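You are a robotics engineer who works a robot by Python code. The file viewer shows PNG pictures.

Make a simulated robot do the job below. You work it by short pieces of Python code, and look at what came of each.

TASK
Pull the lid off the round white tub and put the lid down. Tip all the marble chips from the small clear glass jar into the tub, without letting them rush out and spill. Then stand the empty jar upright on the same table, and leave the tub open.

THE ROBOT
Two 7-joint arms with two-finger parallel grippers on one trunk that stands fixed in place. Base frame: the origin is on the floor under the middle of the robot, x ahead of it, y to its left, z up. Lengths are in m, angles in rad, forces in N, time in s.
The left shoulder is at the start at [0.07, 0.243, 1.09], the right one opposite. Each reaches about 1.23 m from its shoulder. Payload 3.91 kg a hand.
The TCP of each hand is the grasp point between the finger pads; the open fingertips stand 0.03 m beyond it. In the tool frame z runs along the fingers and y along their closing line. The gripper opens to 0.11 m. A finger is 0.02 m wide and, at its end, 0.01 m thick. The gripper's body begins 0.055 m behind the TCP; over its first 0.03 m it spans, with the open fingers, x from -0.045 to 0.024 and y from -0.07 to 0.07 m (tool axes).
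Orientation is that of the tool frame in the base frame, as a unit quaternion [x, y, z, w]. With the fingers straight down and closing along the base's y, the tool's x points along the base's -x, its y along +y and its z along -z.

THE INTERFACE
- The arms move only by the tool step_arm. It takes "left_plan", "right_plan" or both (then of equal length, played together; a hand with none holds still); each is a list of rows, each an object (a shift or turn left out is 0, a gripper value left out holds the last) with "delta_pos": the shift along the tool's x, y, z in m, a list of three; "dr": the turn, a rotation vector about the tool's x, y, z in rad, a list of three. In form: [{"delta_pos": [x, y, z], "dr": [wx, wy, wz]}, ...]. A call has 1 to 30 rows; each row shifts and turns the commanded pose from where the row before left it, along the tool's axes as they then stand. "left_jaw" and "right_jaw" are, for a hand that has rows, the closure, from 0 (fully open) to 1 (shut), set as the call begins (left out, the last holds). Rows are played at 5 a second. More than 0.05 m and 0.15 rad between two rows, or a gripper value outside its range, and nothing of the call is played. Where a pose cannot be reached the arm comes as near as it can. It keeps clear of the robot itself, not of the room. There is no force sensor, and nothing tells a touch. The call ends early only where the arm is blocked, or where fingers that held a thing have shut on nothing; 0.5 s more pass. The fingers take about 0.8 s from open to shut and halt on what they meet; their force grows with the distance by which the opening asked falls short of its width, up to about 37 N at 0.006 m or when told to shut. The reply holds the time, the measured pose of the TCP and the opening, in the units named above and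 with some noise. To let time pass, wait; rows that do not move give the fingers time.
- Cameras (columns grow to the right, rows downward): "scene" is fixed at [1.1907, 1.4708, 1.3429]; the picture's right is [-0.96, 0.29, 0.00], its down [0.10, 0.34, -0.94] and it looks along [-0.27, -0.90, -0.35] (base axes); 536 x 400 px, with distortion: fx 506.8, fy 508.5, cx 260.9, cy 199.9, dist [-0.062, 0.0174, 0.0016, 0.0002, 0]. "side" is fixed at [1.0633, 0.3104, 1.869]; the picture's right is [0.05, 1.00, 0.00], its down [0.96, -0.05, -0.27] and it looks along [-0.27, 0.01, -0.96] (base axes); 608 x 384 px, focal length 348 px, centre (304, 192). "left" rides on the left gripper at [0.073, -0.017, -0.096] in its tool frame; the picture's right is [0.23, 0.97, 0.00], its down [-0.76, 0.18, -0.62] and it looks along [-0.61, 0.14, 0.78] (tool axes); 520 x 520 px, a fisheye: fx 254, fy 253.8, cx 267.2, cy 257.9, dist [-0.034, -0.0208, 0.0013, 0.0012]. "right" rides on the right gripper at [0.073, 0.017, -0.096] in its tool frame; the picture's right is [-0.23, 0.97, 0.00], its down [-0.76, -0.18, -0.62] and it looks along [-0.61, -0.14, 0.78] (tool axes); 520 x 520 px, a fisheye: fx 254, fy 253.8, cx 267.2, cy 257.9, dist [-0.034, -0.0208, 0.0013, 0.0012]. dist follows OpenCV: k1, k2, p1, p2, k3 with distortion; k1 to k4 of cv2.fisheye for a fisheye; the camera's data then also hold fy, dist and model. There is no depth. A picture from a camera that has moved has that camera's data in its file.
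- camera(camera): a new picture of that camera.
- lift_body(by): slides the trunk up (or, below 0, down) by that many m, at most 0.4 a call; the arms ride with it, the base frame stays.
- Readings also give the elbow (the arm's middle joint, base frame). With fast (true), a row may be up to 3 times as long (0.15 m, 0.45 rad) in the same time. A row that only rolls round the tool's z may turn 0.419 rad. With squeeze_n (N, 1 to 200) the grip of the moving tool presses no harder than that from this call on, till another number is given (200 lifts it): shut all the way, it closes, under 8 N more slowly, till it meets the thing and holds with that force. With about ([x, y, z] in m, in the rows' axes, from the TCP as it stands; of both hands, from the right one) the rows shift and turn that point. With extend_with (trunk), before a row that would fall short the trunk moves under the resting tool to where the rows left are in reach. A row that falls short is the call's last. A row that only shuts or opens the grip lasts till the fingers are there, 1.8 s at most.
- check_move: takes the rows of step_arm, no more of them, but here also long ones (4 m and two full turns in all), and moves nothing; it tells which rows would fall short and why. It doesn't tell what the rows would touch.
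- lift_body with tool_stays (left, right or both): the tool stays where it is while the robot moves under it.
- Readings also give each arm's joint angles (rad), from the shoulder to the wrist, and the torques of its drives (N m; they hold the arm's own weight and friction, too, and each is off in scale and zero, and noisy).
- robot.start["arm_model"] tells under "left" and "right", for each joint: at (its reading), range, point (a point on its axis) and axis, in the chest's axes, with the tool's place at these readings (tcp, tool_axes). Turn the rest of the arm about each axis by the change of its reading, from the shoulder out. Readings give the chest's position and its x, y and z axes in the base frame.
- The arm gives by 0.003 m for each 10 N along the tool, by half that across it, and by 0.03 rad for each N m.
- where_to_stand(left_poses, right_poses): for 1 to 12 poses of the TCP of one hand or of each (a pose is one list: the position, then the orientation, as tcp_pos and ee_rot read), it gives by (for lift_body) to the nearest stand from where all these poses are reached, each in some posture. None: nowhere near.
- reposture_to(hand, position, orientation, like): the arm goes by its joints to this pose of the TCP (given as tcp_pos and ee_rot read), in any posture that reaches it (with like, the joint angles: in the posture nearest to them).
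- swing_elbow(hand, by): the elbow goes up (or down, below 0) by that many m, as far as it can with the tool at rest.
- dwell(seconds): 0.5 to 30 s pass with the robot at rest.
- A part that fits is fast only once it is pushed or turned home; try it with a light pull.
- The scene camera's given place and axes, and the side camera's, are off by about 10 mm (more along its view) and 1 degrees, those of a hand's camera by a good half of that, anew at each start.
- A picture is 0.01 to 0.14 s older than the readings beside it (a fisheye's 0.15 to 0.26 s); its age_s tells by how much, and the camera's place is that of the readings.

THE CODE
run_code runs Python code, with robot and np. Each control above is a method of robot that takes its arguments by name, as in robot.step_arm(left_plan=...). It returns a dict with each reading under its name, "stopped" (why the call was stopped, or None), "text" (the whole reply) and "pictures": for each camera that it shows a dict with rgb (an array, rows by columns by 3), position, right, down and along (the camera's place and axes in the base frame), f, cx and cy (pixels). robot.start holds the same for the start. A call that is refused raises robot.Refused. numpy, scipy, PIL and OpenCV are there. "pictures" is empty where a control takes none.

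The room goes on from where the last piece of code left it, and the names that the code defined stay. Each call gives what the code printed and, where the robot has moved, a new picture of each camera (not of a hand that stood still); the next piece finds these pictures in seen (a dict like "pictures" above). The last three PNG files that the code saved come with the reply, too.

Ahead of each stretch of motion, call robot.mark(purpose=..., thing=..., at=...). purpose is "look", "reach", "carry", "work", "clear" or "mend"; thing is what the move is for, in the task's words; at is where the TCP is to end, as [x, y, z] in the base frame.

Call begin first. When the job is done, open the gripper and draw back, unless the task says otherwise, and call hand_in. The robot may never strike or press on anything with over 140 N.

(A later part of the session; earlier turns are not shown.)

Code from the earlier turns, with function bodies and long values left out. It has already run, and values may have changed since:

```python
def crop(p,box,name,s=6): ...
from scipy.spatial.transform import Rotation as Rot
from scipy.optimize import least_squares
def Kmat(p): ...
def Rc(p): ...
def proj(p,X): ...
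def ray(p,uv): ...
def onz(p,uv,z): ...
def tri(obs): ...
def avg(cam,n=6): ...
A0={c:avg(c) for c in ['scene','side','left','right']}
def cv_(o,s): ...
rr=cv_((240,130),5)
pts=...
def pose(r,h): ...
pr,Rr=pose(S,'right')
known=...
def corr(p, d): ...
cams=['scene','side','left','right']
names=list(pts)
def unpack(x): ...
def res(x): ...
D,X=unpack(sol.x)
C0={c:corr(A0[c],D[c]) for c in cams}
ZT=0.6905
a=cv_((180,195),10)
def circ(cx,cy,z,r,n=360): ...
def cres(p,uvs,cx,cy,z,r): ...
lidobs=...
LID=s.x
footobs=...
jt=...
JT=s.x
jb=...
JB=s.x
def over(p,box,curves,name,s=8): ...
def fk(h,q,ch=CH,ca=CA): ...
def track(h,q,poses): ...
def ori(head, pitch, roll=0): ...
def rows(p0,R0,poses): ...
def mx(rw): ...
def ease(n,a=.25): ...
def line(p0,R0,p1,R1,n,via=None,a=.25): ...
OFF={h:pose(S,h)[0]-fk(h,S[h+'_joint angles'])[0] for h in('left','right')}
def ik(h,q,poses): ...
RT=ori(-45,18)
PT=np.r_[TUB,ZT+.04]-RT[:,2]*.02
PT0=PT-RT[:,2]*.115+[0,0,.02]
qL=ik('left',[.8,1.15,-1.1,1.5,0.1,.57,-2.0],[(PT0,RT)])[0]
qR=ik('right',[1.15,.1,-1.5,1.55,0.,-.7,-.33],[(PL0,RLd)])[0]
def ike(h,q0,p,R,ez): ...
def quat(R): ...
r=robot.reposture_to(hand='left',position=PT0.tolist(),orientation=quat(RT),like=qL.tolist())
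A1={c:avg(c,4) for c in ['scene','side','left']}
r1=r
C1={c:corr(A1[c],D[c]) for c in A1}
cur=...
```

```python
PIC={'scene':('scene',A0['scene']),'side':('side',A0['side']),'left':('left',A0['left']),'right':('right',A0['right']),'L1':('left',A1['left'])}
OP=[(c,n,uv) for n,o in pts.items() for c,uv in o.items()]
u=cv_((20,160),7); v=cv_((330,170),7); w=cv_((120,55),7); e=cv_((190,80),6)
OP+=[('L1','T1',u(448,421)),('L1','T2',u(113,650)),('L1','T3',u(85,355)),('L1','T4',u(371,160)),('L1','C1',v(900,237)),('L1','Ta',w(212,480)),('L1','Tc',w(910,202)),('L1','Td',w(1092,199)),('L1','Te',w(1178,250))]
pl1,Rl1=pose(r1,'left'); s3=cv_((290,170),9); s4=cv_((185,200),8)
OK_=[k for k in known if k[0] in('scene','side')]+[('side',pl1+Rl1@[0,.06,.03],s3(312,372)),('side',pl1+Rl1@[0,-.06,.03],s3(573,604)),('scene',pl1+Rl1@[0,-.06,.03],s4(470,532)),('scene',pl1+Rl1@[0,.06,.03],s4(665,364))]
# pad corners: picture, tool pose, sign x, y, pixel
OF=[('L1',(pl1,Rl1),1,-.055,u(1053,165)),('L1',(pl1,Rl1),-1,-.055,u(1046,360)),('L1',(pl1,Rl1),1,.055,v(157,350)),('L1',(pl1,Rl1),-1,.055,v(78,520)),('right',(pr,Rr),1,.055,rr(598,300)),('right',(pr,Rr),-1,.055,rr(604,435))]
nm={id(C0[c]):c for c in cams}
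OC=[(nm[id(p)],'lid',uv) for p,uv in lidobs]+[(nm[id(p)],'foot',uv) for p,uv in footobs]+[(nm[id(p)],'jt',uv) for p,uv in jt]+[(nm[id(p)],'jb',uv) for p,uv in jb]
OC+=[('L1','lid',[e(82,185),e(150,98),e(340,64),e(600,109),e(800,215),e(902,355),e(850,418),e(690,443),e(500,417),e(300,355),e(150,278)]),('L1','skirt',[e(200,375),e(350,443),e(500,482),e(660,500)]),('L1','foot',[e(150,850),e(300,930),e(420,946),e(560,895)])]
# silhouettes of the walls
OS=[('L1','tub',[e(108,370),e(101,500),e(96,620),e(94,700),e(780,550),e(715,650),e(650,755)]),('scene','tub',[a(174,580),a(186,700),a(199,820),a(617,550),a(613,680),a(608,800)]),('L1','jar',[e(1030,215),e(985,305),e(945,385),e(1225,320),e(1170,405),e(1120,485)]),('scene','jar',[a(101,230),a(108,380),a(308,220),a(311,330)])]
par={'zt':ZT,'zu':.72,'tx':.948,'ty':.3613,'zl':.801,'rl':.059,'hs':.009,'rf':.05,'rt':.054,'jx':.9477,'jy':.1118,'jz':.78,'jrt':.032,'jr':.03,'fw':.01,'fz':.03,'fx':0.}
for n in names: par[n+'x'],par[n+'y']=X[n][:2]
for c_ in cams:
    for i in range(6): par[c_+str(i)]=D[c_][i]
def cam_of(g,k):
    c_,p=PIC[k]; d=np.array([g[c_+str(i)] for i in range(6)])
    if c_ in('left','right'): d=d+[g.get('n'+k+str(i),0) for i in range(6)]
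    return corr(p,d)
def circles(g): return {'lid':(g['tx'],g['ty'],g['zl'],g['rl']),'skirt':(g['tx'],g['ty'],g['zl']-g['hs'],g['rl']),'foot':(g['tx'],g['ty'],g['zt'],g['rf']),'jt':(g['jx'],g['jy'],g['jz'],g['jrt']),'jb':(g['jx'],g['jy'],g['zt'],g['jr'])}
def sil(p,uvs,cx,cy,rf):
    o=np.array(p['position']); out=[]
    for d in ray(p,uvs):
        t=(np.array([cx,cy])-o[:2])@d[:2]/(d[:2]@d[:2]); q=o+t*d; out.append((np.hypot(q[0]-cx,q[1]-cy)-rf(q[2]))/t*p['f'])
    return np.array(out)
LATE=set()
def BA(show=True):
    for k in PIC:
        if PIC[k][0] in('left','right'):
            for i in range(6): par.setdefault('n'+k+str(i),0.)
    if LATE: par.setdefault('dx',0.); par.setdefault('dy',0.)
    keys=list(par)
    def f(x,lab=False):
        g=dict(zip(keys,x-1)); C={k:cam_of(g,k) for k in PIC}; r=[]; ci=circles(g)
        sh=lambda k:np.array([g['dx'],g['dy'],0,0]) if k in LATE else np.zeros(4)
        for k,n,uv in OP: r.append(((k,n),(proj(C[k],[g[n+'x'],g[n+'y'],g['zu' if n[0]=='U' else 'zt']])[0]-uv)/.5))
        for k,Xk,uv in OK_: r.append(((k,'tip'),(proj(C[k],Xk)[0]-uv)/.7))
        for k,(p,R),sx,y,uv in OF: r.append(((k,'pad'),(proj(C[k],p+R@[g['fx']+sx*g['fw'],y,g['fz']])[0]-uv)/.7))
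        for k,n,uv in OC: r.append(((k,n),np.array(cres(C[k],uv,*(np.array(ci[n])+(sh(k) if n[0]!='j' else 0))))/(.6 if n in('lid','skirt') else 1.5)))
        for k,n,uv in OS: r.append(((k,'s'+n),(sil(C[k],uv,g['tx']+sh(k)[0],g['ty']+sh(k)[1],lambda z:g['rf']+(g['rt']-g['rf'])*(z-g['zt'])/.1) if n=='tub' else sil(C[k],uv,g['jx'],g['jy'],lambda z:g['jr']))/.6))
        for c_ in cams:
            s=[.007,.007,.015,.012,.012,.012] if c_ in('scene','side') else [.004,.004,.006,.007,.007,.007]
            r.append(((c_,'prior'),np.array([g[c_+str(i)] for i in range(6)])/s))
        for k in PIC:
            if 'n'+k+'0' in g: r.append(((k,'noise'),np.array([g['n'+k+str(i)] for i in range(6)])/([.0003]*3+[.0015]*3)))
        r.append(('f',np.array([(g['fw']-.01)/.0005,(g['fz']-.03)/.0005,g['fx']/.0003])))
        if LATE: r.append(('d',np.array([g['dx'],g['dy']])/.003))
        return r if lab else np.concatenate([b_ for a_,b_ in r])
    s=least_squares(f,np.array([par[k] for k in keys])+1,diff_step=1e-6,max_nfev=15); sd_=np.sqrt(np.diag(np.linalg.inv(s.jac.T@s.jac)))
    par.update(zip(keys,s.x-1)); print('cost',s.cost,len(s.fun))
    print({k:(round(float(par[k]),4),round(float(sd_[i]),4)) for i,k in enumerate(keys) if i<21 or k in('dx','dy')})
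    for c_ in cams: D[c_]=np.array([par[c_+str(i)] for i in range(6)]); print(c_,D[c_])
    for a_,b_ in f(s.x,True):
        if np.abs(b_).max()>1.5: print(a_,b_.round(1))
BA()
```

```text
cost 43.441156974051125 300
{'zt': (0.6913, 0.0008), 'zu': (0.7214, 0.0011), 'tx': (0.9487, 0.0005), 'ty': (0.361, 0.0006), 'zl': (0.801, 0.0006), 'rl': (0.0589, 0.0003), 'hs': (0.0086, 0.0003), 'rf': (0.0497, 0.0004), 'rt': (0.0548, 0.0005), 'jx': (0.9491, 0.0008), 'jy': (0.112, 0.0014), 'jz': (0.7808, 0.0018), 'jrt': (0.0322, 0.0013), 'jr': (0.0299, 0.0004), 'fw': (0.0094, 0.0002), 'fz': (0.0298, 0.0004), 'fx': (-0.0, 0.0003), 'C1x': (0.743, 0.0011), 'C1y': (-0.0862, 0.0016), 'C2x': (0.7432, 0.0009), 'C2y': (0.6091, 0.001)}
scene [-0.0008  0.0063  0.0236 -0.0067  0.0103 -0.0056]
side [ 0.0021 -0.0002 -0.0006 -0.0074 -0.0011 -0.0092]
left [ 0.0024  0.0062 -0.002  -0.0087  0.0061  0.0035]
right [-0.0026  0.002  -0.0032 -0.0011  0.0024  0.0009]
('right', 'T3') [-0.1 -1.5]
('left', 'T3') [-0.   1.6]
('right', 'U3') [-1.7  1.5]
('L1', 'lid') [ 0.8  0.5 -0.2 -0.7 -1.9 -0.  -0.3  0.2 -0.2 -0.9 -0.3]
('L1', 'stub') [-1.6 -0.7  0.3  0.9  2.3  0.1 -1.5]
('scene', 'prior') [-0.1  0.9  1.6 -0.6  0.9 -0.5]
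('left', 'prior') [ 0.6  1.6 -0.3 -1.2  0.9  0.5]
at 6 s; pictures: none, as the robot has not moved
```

```python
ZT=par['zt']; TUB=np.array([par['tx'],par['ty']]); JAR=np.array([par['jx'],par['jy']])
CMD={'left':(PT0.copy(),RT.copy()),'right':(pr,Rr)}
def go(h,poses,**kw):
    global r
    r=robot.step_arm(**{h+'_plan':rows(*CMD[h],poses)},**kw); CMD[h]=poses[-1]
    p,R=pose(r,h)
    print('t',r['time_s'],'stopped',r['stopped'],'pos',p,'err mm',((p-CMD[h][0])*1e3).round(1),'rot err',Rot.from_matrix(CMD[h][1].T@R).as_rotvec().round(3),'gap',r[h+'_finger_gap'],'\n q',r[h+'_joint angles'],'tau',r[h+'_joint torques'],'elbow',r[h+'_elbow'])
    return r
PT=np.r_[TUB,ZT+.037]-RT[:,2]*.019
robot.mark(purpose='reach',thing='round white tub',at=PT.tolist())
go('left',line(PT0,RT,PT,RT,11,via=PT-RT[:,2]*.04,a=.35))
print(r['text'])
```

```text
t 8.3 stopped None pos [0.9362 0.3741 0.7347] err mm [0.3 0.3 0.5] rot err [-0.003 -0.001 -0.004] gap 0.1099 
 q [1.131, 1.011, -1.473, 1.457, -0.295, 0.305, -1.581] tau [39.35, 13.41, 17.09, 1.61, 0.3, -0.13, 0.03] elbow [0.3606, 0.6827, 0.9548]
time_s: 8.3
left_tcp_pos: [0.9362, 0.3741, 0.7347]
left_ee_rot: [0.748, -0.309, 0.542, 0.227]
left_finger_gap: 0.1099
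left_joint angles: [1.131, 1.011, -1.473, 1.457, -0.295, 0.305, -1.581]
left_joint torques: [39.35, 13.41, 17.09, 1.61, 0.3, -0.13, 0.03]
left_elbow: [0.3606, 0.6827, 0.9548]
right_tcp_pos: [0.6404, -0.0195, 1.1395]
right_ee_rot: [0.0, 1.0, -0.002, -0.001]
right_finger_gap: 0.1099
right_joint angles: [1.59, 0.487, -1.094, 1.944, -1.372, 2.012, -1.639]
right_joint torques: [41.42, 0.41, 14.82, -0.71, -0.4, 0.28, -0.04]
right_elbow: [0.5635, -0.4636, 1.1155]
left joints allow a turn about the tool's z of: [1.92, -5.585]
trunk travel left (down, up): [-0.535, 0.405]
chest position: [0.0113, 0.0026, 1.0894]
chest axes: [[1.0, -0.0001, -0.0099], [0.0, 1.0, -0.0026], [0.0099, 0.0026, 0.9999]]
at 8 s; pictures: scene, left, side
```

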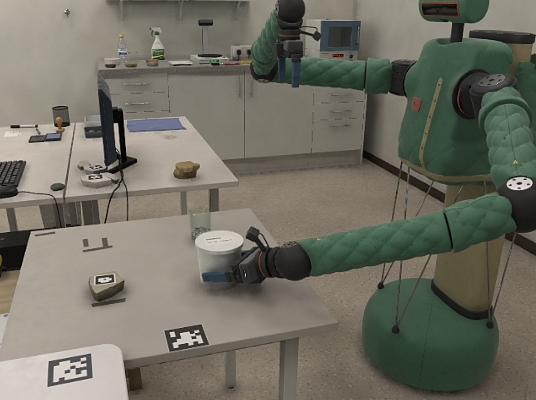

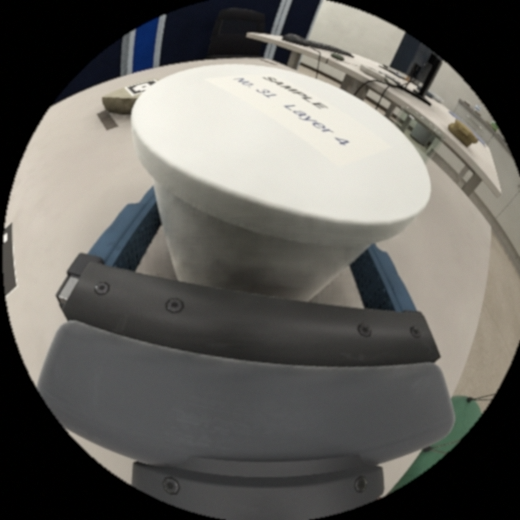

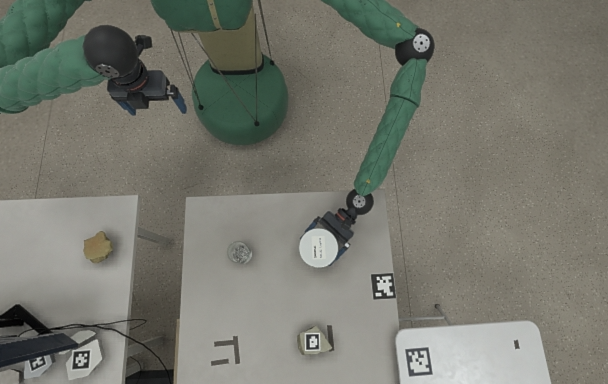

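```python
robot.mark(purpose='reach',thing='round white tub',at=PT.tolist())
go('left',[CMD['left']],left_jaw=1,squeeze_n=25)
RLd=ori(42,0,90); ZR=par['zl']-par['hs']/2
PLg=np.r_[TUB,ZR]-RLd[:,2]*(.055+.03)
PL0=PLg-RLd[:,2]*.065+[0,0,.008]
qR=ike('right',qR,PL0,RLd,.92); print(qR)
seq=[(PLg,RLd),(np.array([.8,.15,.8]),ori(20,0,90)),(np.array([.708,0.02,.696]),ori(0,0,90)),(np.array([.62,-0.05,.72]),ori(0,0,90))]
print(ik('right',qR,seq).round(2))
q0=np.array(r['right_joint angles'])
for s in np.linspace(0,1,11):
    x,R,P,_=fk('right',q0+(qR-q0)*s); print(round(s,1),(x+OFF['right']).round(3),R[:,2].round(2),P[5].round(2),P[3].round(2))
```

```text
t 9.4 stopped None pos [0.9363 0.3738 0.7346] err mm [0.4 0.  0.4] rot err [-0.002 -0.    -0.005] gap 0.1015 
 q [1.127, 1.009, -1.468, 1.456, -0.295, 0.305, -1.581] tau [37.45, 12.24, 16.71, 1.9, 0.19, -0.02, -0.06] elbow [0.3594, 0.6816, 0.9561]
[ 1.2558  0.2596 -1.7089  1.6175 -0.5583 -0.7015  0.3074]
[[ 1.25  0.16 -1.69  1.43 -0.59 -0.62  0.35]
 [ 1.19  0.38 -1.68  1.83 -0.48 -1.16  0.16]
 [ 0.95  0.51 -1.69  1.97 -0.67 -1.54  0.15]
 [ 0.92  0.66 -1.74  2.2  -0.75 -1.63  0.12]]
0.0 [ 0.639 -0.018  1.141] [ 0.01  0.   -1.  ] [ 0.63 -0.02  1.34] [ 0.56 -0.47  1.12]
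0.1 [0.638 0.046 1.101] [-0.12  0.23 -0.97] [ 0.65 -0.    1.29] [ 0.57 -0.46  1.1 ]
0.2 [0.637 0.108 1.072] [-0.24  0.44 -0.87] [0.67 0.02 1.24] [ 0.57 -0.44  1.08]
0.3 [0.64  0.163 1.05 ] [-0.31  0.63 -0.71] [0.69 0.04 1.19] [ 0.58 -0.43  1.06]
0.4 [0.652 0.211 1.032] [-0.31  0.79 -0.53] [0.7  0.06 1.14] [ 0.58 -0.42  1.04]
0.5 [0.673 0.25  1.014] [-0.24  0.91 -0.34] [0.71 0.07 1.09] [ 0.58 -0.41  1.02]
0.6 [0.703 0.279 0.99 ] [-0.1   0.98 -0.18] [0.71 0.09 1.03] [ 0.58 -0.39  1.  ]
0.7 [0.739 0.295 0.958] [ 0.1   0.99 -0.06] [0.71 0.1  0.98] [ 0.58 -0.38  0.98]
0.8 [0.777 0.297 0.916] [0.32 0.95 0.01] [0.71 0.11 0.92] [ 0.58 -0.37  0.96]
0.9 [0.811 0.285 0.864] [0.54 0.84 0.03] [0.7  0.12 0.87] [ 0.58 -0.36  0.94]
1.0 [0.837 0.261 0.805] [ 0.74  0.67 -0.  ] [0.69 0.13 0.81] [ 0.58 -0.35  0.92]
at 9 s; pictures: scene, left, side
```

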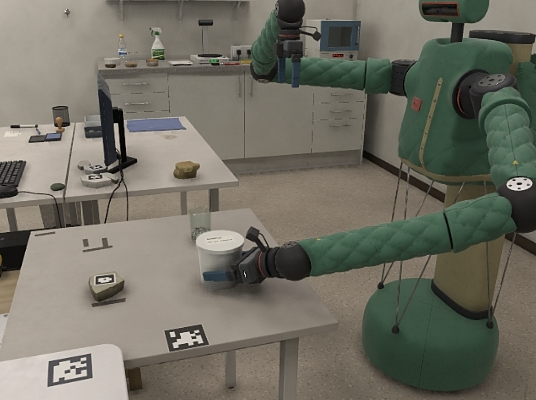

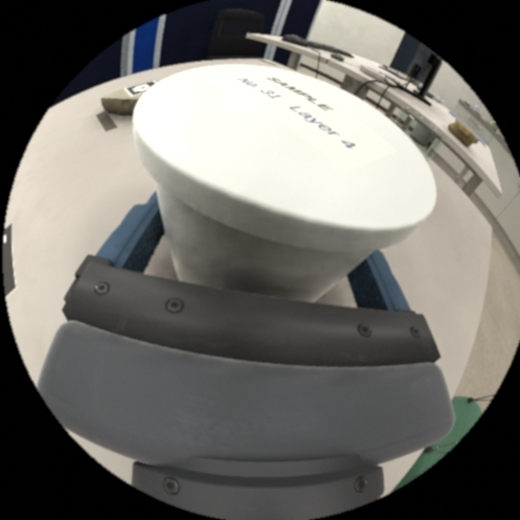

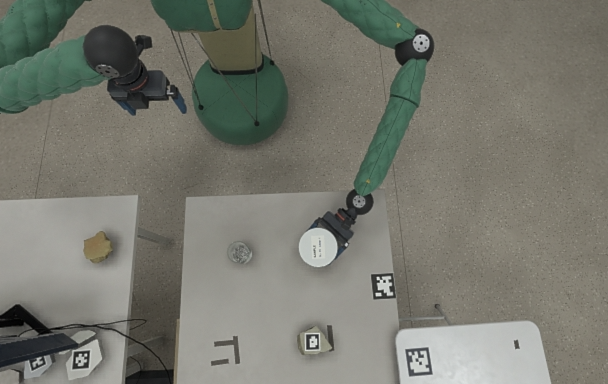

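```python
robot.mark(purpose='reach',thing='lid',at=PLg.tolist())
r=robot.reposture_to(hand='right',position=PL0.tolist(),orientation=quat(RLd),like=qR.tolist())
CMD['right']=(PL0.copy(),RLd.copy())
print(r['text']); r2=r
A2={c_:avg(c_,4) for c_ in cams}
crop(A2['right'],(60,40,460,340),'a.png',4)
crop(A2['left'],(110,50,460,310),'b.png',4)
```

```text
time_s: 14.9
left_tcp_pos: [0.9361, 0.3738, 0.7344]
left_ee_rot: [0.747, -0.309, 0.543, 0.227]
left_finger_gap: 0.1015
left_joint angles: [1.126, 1.009, -1.466, 1.459, -0.295, 0.302, -1.585]
left_joint torques: [38.88, 13.01, 17.13, 2.52, 0.3, 0.0, 0.03]
left_elbow: [0.3617, 0.6781, 0.9563]
right_tcp_pos: [0.8365, 0.2601, 0.8054]
right_ee_rot: [-0.646, 0.289, -0.287, 0.646]
right_finger_gap: 0.1099
right_joint angles: [1.206, 0.264, -1.642, 1.618, -0.562, -0.675, 0.241]
right_joint torques: [44.97, -1.65, 16.42, 6.83, -0.87, -0.08, -0.14]
right_elbow: [0.5669, -0.3448, 0.896]
trunk travel left (down, up): [-0.535, 0.405]
chest position: [0.0107, 0.0033, 1.0902]
chest axes: [[0.9999, 0.0, -0.0102], [0.0, 1.0, -0.0037], [0.0102, 0.0037, 0.9999]]
at 15 s; pictures: scene, right, side, a.png, b.png
```

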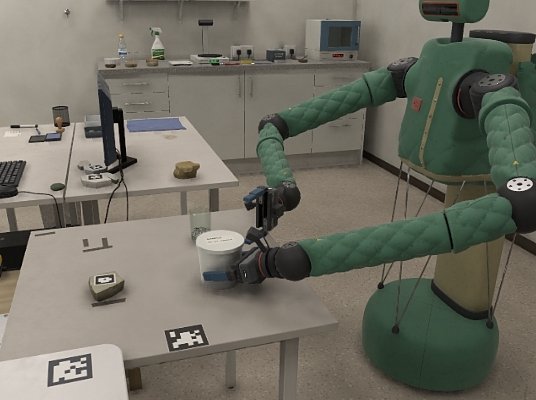

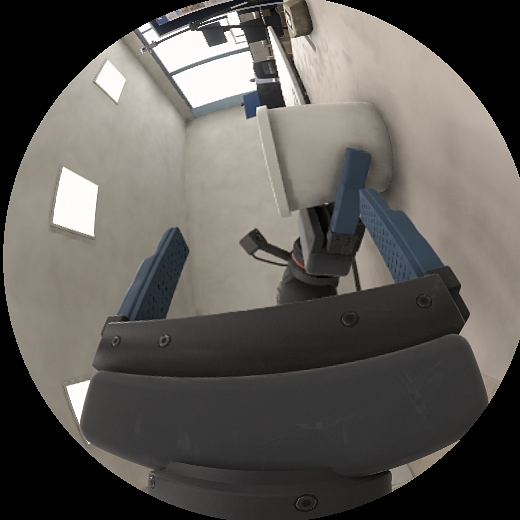

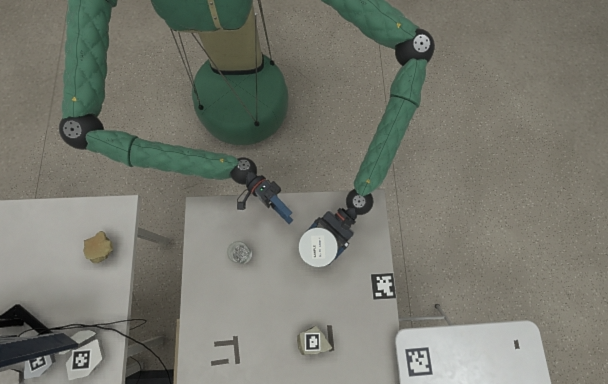

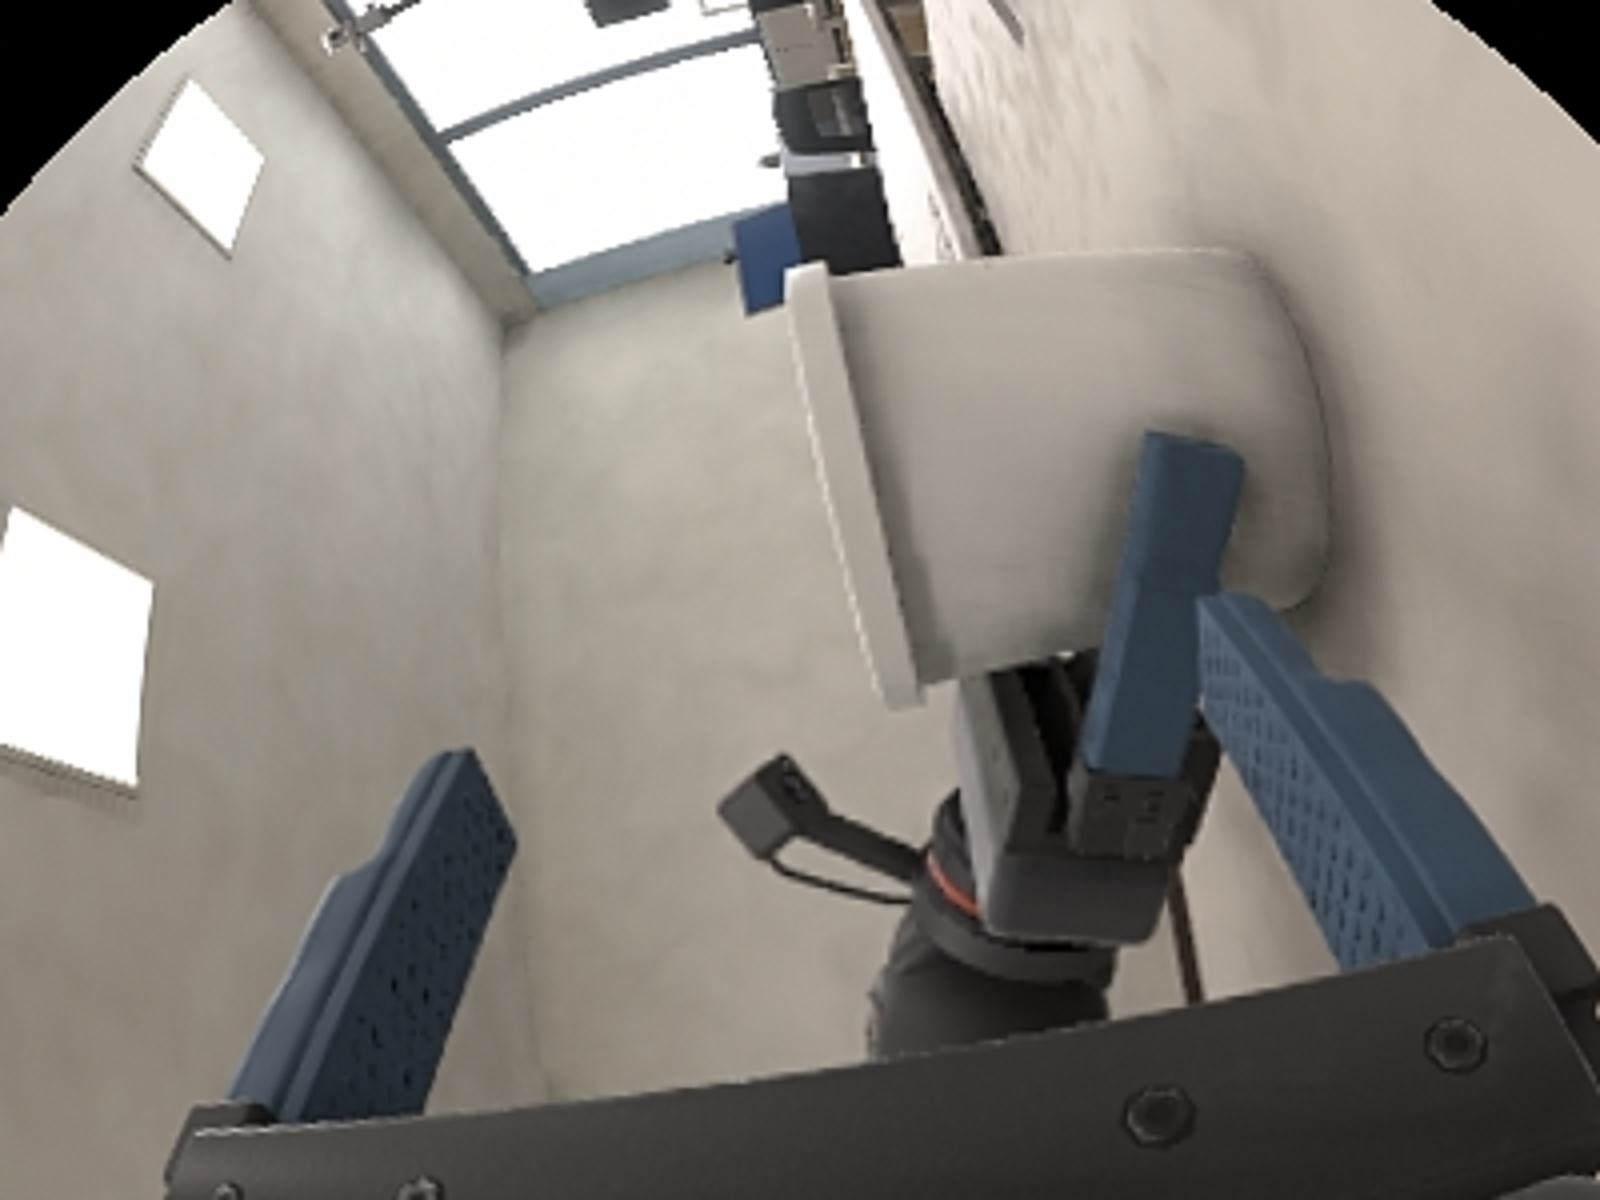

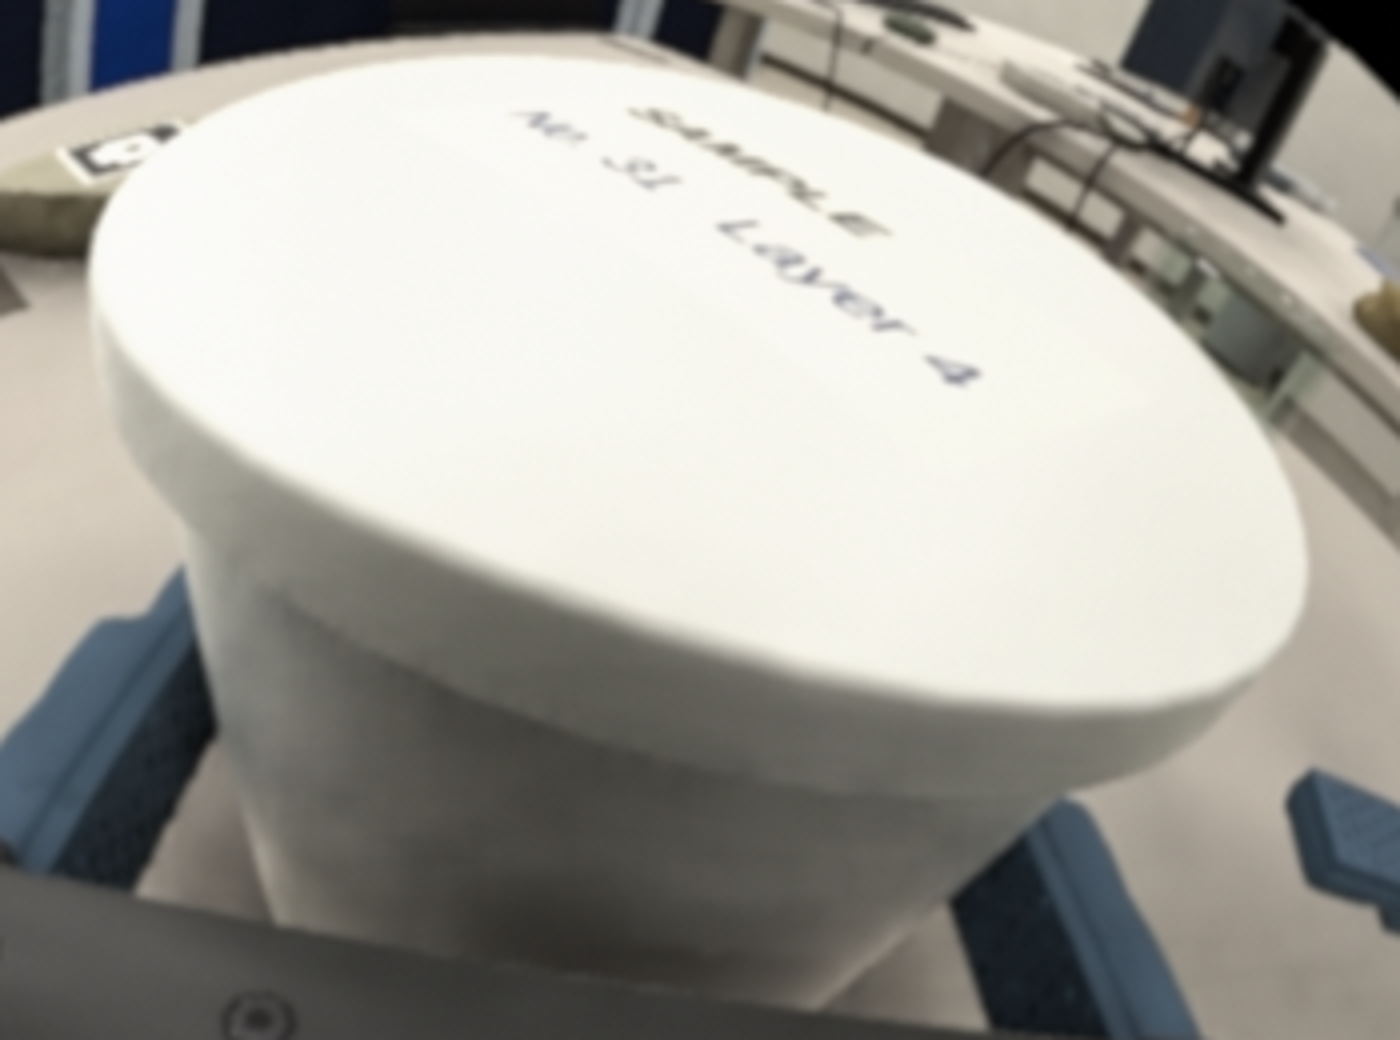

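```python
PIC['R2']=('right',A2['right']); PIC['L2']=('left',A2['left']); LATE|={'R2','L2'}
f_=cv_((60,40),4); g_=cv_((110,50),4); pr2,Rr2=pose(r2,'right')
OF+=[('R2',(pr2,Rr2),1,-.055,f_(469,747)),('R2',(pr2,Rr2),-1,-.055,f_(520,846)),('R2',(pr2,Rr2),1,.055,f_(1198,599)),('R2',(pr2,Rr2),-1,.055,f_(1201,708)),('L2',(pr2,Rr2),1,.055,g_(1312,768))]
OC+=[('L2','lid',[g_(89,270),g_(200,120),g_(350,70),g_(520,54),g_(800,100),g_(1000,188),g_(1170,318),g_(1280,460),g_(1309,570)]),('L2','skirt',[g_(140,478),g_(450,690),g_(700,770),g_(900,797),g_(1100,783),g_(1180,750)]),
('R2','lid',[f_(787,300),f_(808,440),f_(846,590),f_(880,695)]),('R2','skirt',[f_(829,280),f_(853,420),f_(890,580),f_(920,690)]),('R2','foot',[f_(1290,320),f_(1326,430),f_(1330,540)])]
OS+=[('R2','tub',[f_(840,275),f_(900,268),f_(990,256),f_(1120,249),f_(1200,248),f_(935,685),f_(1000,668),f_(1060,654)]),('L2','tub',[g_(186,580),g_(215,720),g_(265,890),g_(1020,828),g_(955,890),g_(850,980)])]
BA()
g=par; ci=circles(g); T2=np.array([g['tx']+g['dx'],g['ty']+g['dy']]); print(T2)
print('lid silhouette',sil(cam_of(g,'R2'),[f_(806,264),f_(905,709)],*T2,lambda z:g['rl']))
```

```text
cost 96.72189500321699 364
{'zt': (0.6928, 0.0005), 'zu': (0.7233, 0.0009), 'tx': (0.9483, 0.0004), 'ty': (0.3615, 0.0004), 'zl': (0.8027, 0.0003), 'rl': (0.0588, 0.0002), 'hs': (0.009, 0.0002), 'rf': (0.0493, 0.0003), 'rt': (0.0543, 0.0002), 'jx': (0.9486, 0.0007), 'jy': (0.113, 0.0013), 'jz': (0.7821, 0.0018), 'jrt': (0.0322, 0.0013), 'jr': (0.0298, 0.0004), 'fw': (0.0095, 0.0001), 'fz': (0.03, 0.0004), 'fx': (0.0005, 0.0003), 'C1x': (0.7428, 0.0009), 'C1y': (-0.0845, 0.0011), 'C2x': (0.7429, 0.0009), 'C2y': (0.6095, 0.001), 'dx': (-0.0006, 0.0004), 'dy': (0.0007, 0.0005)}
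scene [-0.001   0.0056  0.0249 -0.0067  0.0107 -0.0052]
side [ 0.0003  0.0006 -0.0004 -0.0063  0.0011 -0.0097]
left [ 0.0032  0.0042 -0.0046 -0.0115  0.0053  0.0025]
right [-0.0023  0.0012 -0.0027 -0.0023  0.0058  0.0034]
('right', 'T3') [-0.2 -1.7]
('right', 'U3') [-1.9  1.2]
('L1', 'pad') [-1.8  0.7]
('L1', 'pad') [-1.7  0.1]
('R2', 'pad') [-1.5 -0.9]
('L2', 'pad') [ 1.7 -1.7]
('L1', 'lid') [ 0.8  0.3 -0.5 -1.1 -2.1  0.1 -0.2  0.2 -0.4 -1.1 -0.3]
('L2', 'lid') [-1.3 -1.6 -1.6 -0.1  1.3  1.5  0.3  0.5 -0.1]
('R2', 'lid') [ 0.9 -2.  -1.1  0.8]
('L1', 'stub') [-0.9 -0.1  0.9  1.4  3.1  0.8 -0.9]
('scene', 'prior') [-0.1  0.8  1.7 -0.6  0.9 -0.4]
('left', 'prior') [ 0.8  1.1 -0.8 -1.6  0.8  0.4]
('L1', 'noise') [-1.   2.8  2.4 -0.5  0.4 -0.2]
('L2', 'noise') [ 1.  -2.9 -2.5  0.9 -0.3  0. ]
f [-1.  -0.   1.7]
[0.9477 0.3622]
lid silhouette [ 0.3638 -0.2307]
at 15 s; pictures: none, as the robot has not moved
```

```python
def tubcam(g,k,p):
    if k not in LATE: return p
    Q=Rot.from_rotvec([g['ax'],g['ay'],0]).as_matrix(); c0=np.array([g['tx'],g['ty'],.797]); q=dict(p)
    q['position']=c0+Q.T@(p['position']-c0-[g['dx'],g['dy'],g['dz']])
    for n in('right','down','along'): q[n]=Q.T@p[n]
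    return q
par.update(dz=0.,ax=0.,ay=0.)
def BA():
    for k in PIC:
        if PIC[k][0] in('left','right'):
            for i in range(6): par.setdefault('n'+k+str(i),0.)
    keys=list(par)
    def f(x,lab=False):
        g=dict(zip(keys,x-1)); C={k:cam_of(g,k) for k in PIC}; CT={k:tubcam(g,k,C[k]) for k in PIC}; r=[]; ci=circles(g)
        for k,n,uv in OP: r.append(((k,n),(proj(C[k],[g[n+'x'],g[n+'y'],g['zu' if n[0]=='U' else 'zt']])[0]-uv)/.5))
        for k,Xk,uv in OK_: r.append(((k,'tip'),(proj(C[k],Xk)[0]-uv)/.7))
        for k,(p,R),sx,y,uv in OF: r.append(((k,'pad'),(proj(C[k],p+R@[g['fx']+sx*g['fw'],y,g['fz']])[0]-uv)/.8))
        for k,n,uv in OC: r.append(((k,n),np.array(cres((C if n[0]=='j' else CT)[k],uv,*ci[n]))/(.6 if n in('lid','skirt') else 1.5)))
        for k,n,uv in OS: r.append(((k,'s'+n),(sil(CT[k],uv,g['tx'],g['ty'],(lambda z:g['rl']) if n=='lid' else (lambda z:g['rf']+(g['rt']-g['rf'])*(z-g['zt'])/.1)) if n!='jar' else sil(C[k],uv,g['jx'],g['jy'],lambda z:g['jr']))/.6))
        for c_ in cams:
            s=[.007,.007,.015,.012,.012,.012] if c_ in('scene','side') else [.004,.004,.006,.007,.007,.007]
            r.append(((c_,'prior'),np.array([g[c_+str(i)] for i in range(6)])/s))
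        for k in PIC:
            if 'n'+k+'0' in g: r.append(((k,'noise'),np.array([g['n'+k+str(i)] for i in range(6)])/([.0003]*3+[.0015]*3)))
        r.append(('f',np.array([(g['fw']-.01)/.0005,(g['fz']-.03)/.0005,g['fx']/.0003])))
        r.append(('d',np.array([g['dx']/.003,g['dy']/.003,g['dz']/.002,g['ax']/.02,g['ay']/.02])))
        return r if lab else np.concatenate([b_ for a_,b_ in r])
    s=least_squares(f,np.array([par[k] for k in keys])+1,diff_step=1e-6,max_nfev=15); sd_=np.sqrt(np.diag(np.linalg.inv(s.jac.T@s.jac)))
    par.update(zip(keys,s.x-1)); print('cost',s.cost,len(s.fun))
    print({k:(round(float(par[k]),4),round(float(sd_[i]),4)) for i,k in enumerate(keys) if i<21 or k in('dx','dy','dz','ax','ay')})
    for c_ in cams: D[c_]=np.array([par[c_+str(i)] for i in range(6)]); print(c_,D[c_])
    for a_,b_ in f(s.x,True):
        if np.abs(b_).max()>1.5: print(a_,b_.round(1))
OS+=[('R2','lid',[f_(806,264),f_(905,709)])]
BA()
```

```text
cost 81.76815820948747 369
{'zt': (0.6931, 0.0006), 'zu': (0.7235, 0.0011), 'tx': (0.9481, 0.0004), 'ty': (0.3619, 0.0005), 'zl': (0.8028, 0.0004), 'rl': (0.0587, 0.0002), 'hs': (0.0088, 0.0002), 'rf': (0.0495, 0.0003), 'rt': (0.0543, 0.0002), 'jx': (0.9486, 0.0007), 'jy': (0.1133, 0.0013), 'jz': (0.7823, 0.0018), 'jrt': (0.0322, 0.0013), 'jr': (0.0298, 0.0004), 'fw': (0.0095, 0.0002), 'fz': (0.0299, 0.0004), 'fx': (0.0004, 0.0003), 'C1x': (0.7431, 0.001), 'C1y': (-0.0846, 0.0012), 'C2x': (0.7425, 0.0009), 'C2y': (0.6093, 0.001), 'dx': (-0.0004, 0.0005), 'dy': (0.0008, 0.0006), 'dz': (-0.0007, 0.0005), 'ax': (-0.0138, 0.003), 'ay': (0.0036, 0.0027)}
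scene [ 0.0006  0.0057  0.0259 -0.0066  0.0097 -0.0055]
side [ 0.0016  0.0009 -0.0001 -0.0058 -0.0001 -0.0105]
left [ 0.0027  0.0048 -0.0045 -0.01    0.0077  0.0008]
right [-0.0023  0.0015 -0.0027 -0.0024  0.0064  0.0022]
('right', 'T3') [-0.3 -1.7]
('right', 'U3') [-1.9  1.2]
('L1', 'pad') [1.6 0.9]
('L2', 'pad') [ 1.5 -1.4]
('L1', 'lid') [ 1.   0.4 -0.4 -0.9 -1.9  0.1 -0.5  0.  -0.4 -1.  -0.1]
('L2', 'lid') [-1.7 -0.5 -1.   0.   0.7  0.6 -0.6  0.   0.2]
('R2', 'lid') [ 0.7 -1.8 -1.1  0.1]
('L1', 'stub') [-1.1 -0.4  0.5  0.9  2.8  0.5 -1.1]
('scene', 'prior') [ 0.1  0.8  1.7 -0.5  0.8 -0.5]
('L1', 'noise') [-0.4  2.2  1.7 -0.8 -0.2  0.3]
('L2', 'noise') [ 0.6 -2.2 -1.7  1.2  1.1 -0.8]
at 15 s; pictures: none, as the robot has not moved
```

```python
g=par; T2=np.array([g['tx']+g['dx'],g['ty']+g['dy']]); ZT=g['zt']; ZR=.798
PLg=np.r_[T2,ZR]-RLd[:,2]*(.0556+.03)
robot.mark(purpose='reach',thing='lid',at=PLg.tolist())
go('right',line(PL0,RLd,PLg,RLd,12,via=PLg-RLd[:,2]*.02,a=.45),right_jaw=.8); r3=r
A3={c_:avg(c_,4) for c_ in ('left','right')}
crop(A3['right'],(210,150,350,290),'a.png',8)
crop(A3['left'],(360,140,500,280),'b.png',8)
```

```text
t 17.4 stopped None pos [0.8832 0.3062 0.7972] err mm [-0.9  0.8 -0.8] rot err [-0.006  0.001  0.   ] gap 0.0216 
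 q [1.206, 0.159, -1.621, 1.433, -0.583, -0.595, 0.279] tau [46.39, -2.66, 16.69, 7.22, -0.88, -0.13, -0.16] elbow [0.5734, -0.2928, 0.8957]
at 17 s; pictures: scene, right, side, a.png, b.png
```

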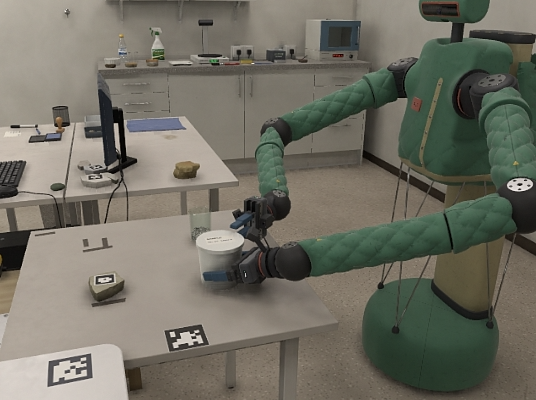

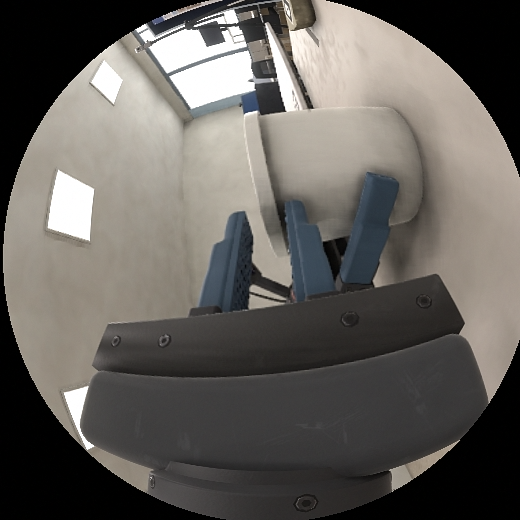

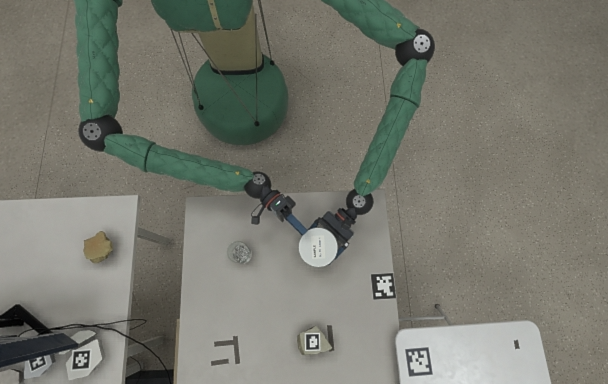

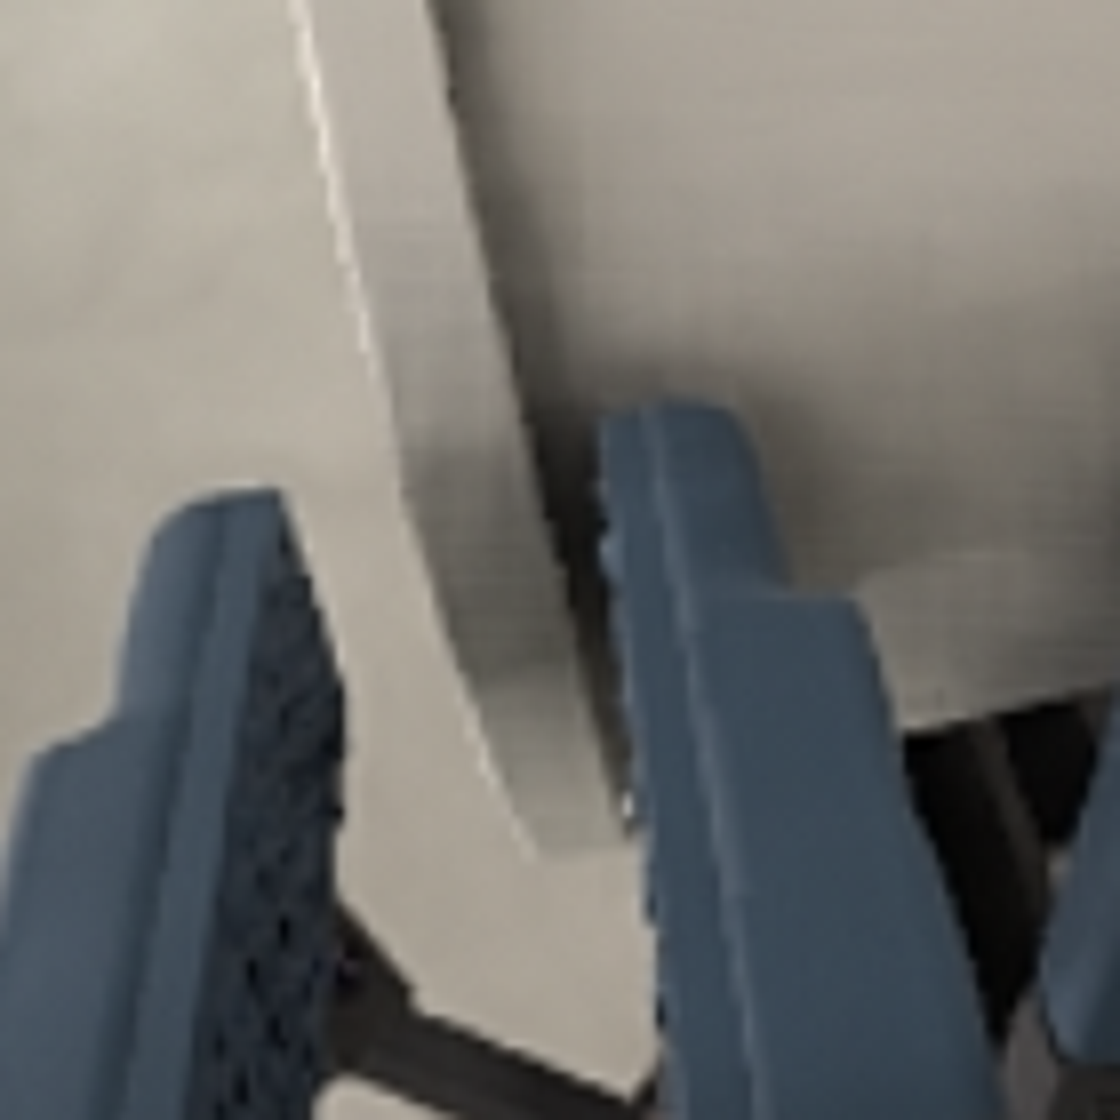

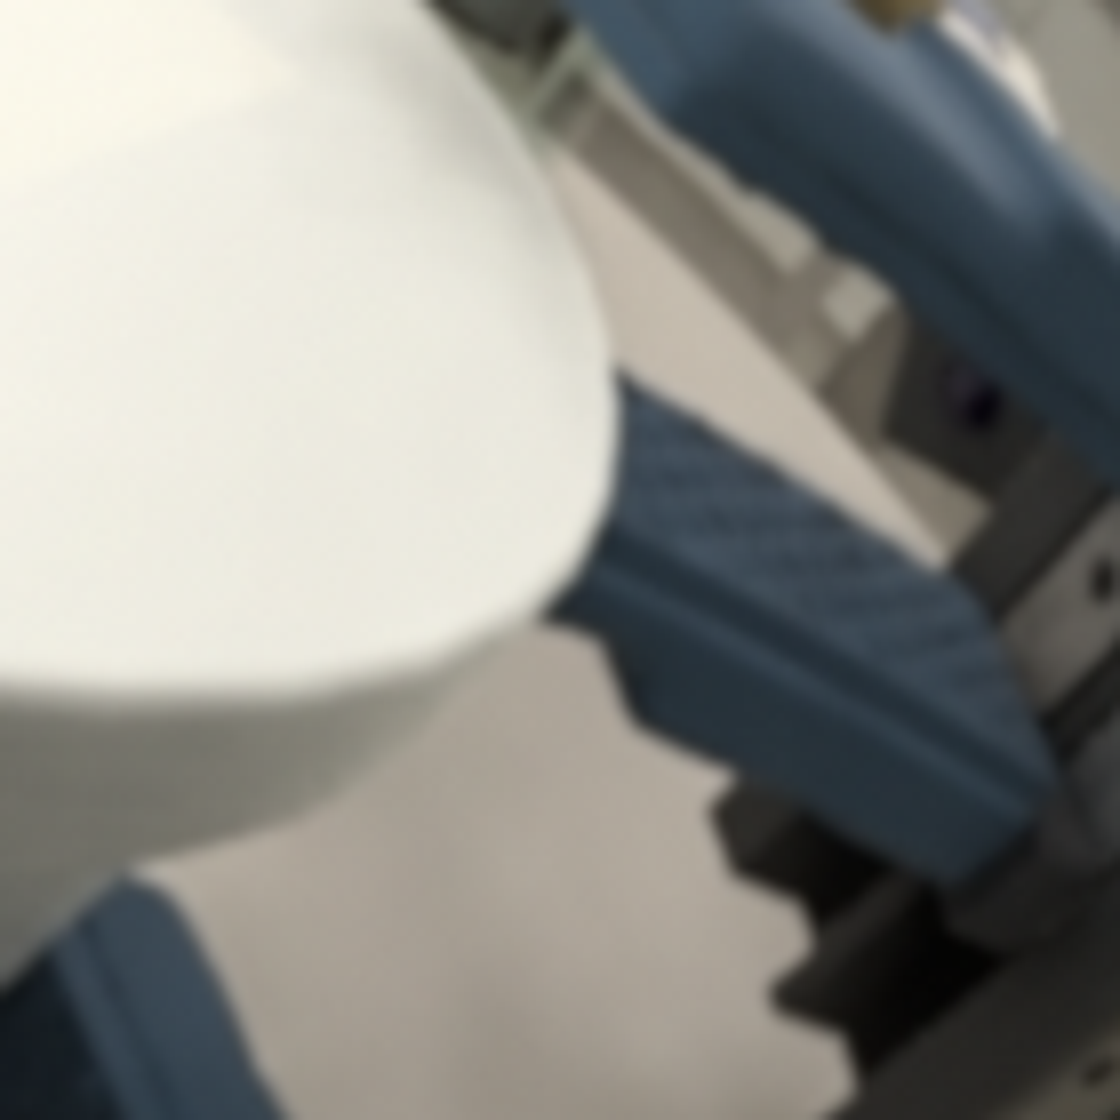

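```python
pr3,Rr3=pose(r3,'right')
PIC['R3']=('right',A3['right']); PIC['L3']=('left',A3['left']); LATE|={'R3','L3'}
tips=np.array([pr3+Rr3@[sx*.0095,sy*.0108,.03] for sx in(1,-1) for sy in(1,-1)])
def tubcur(g):
    Q=Rot.from_rotvec([g['ax'],g['ay'],0]).as_matrix(); c0=np.array([g['tx'],g['ty'],.797]); ci=circles(g)
    return [(cu-c0)@Q.T+c0+[g['dx'],g['dy'],g['dz']] for cu in [circ(*ci['lid']),circ(*ci['skirt']),circ(*ci['foot']),circ(g['tx'],g['ty'],.783,g['rf']+.9*(g['rt']-g['rf']))]]
over(cam_of(par,'R3'),(220,95,430,270),tubcur(par)+[tips],'a.png',7)
over(cam_of(par,'L3'),(350,100,490,260),tubcur(par)+[tips],'b.png',7)
```

```text
at 17 s; pictures: a.png, b.png
```

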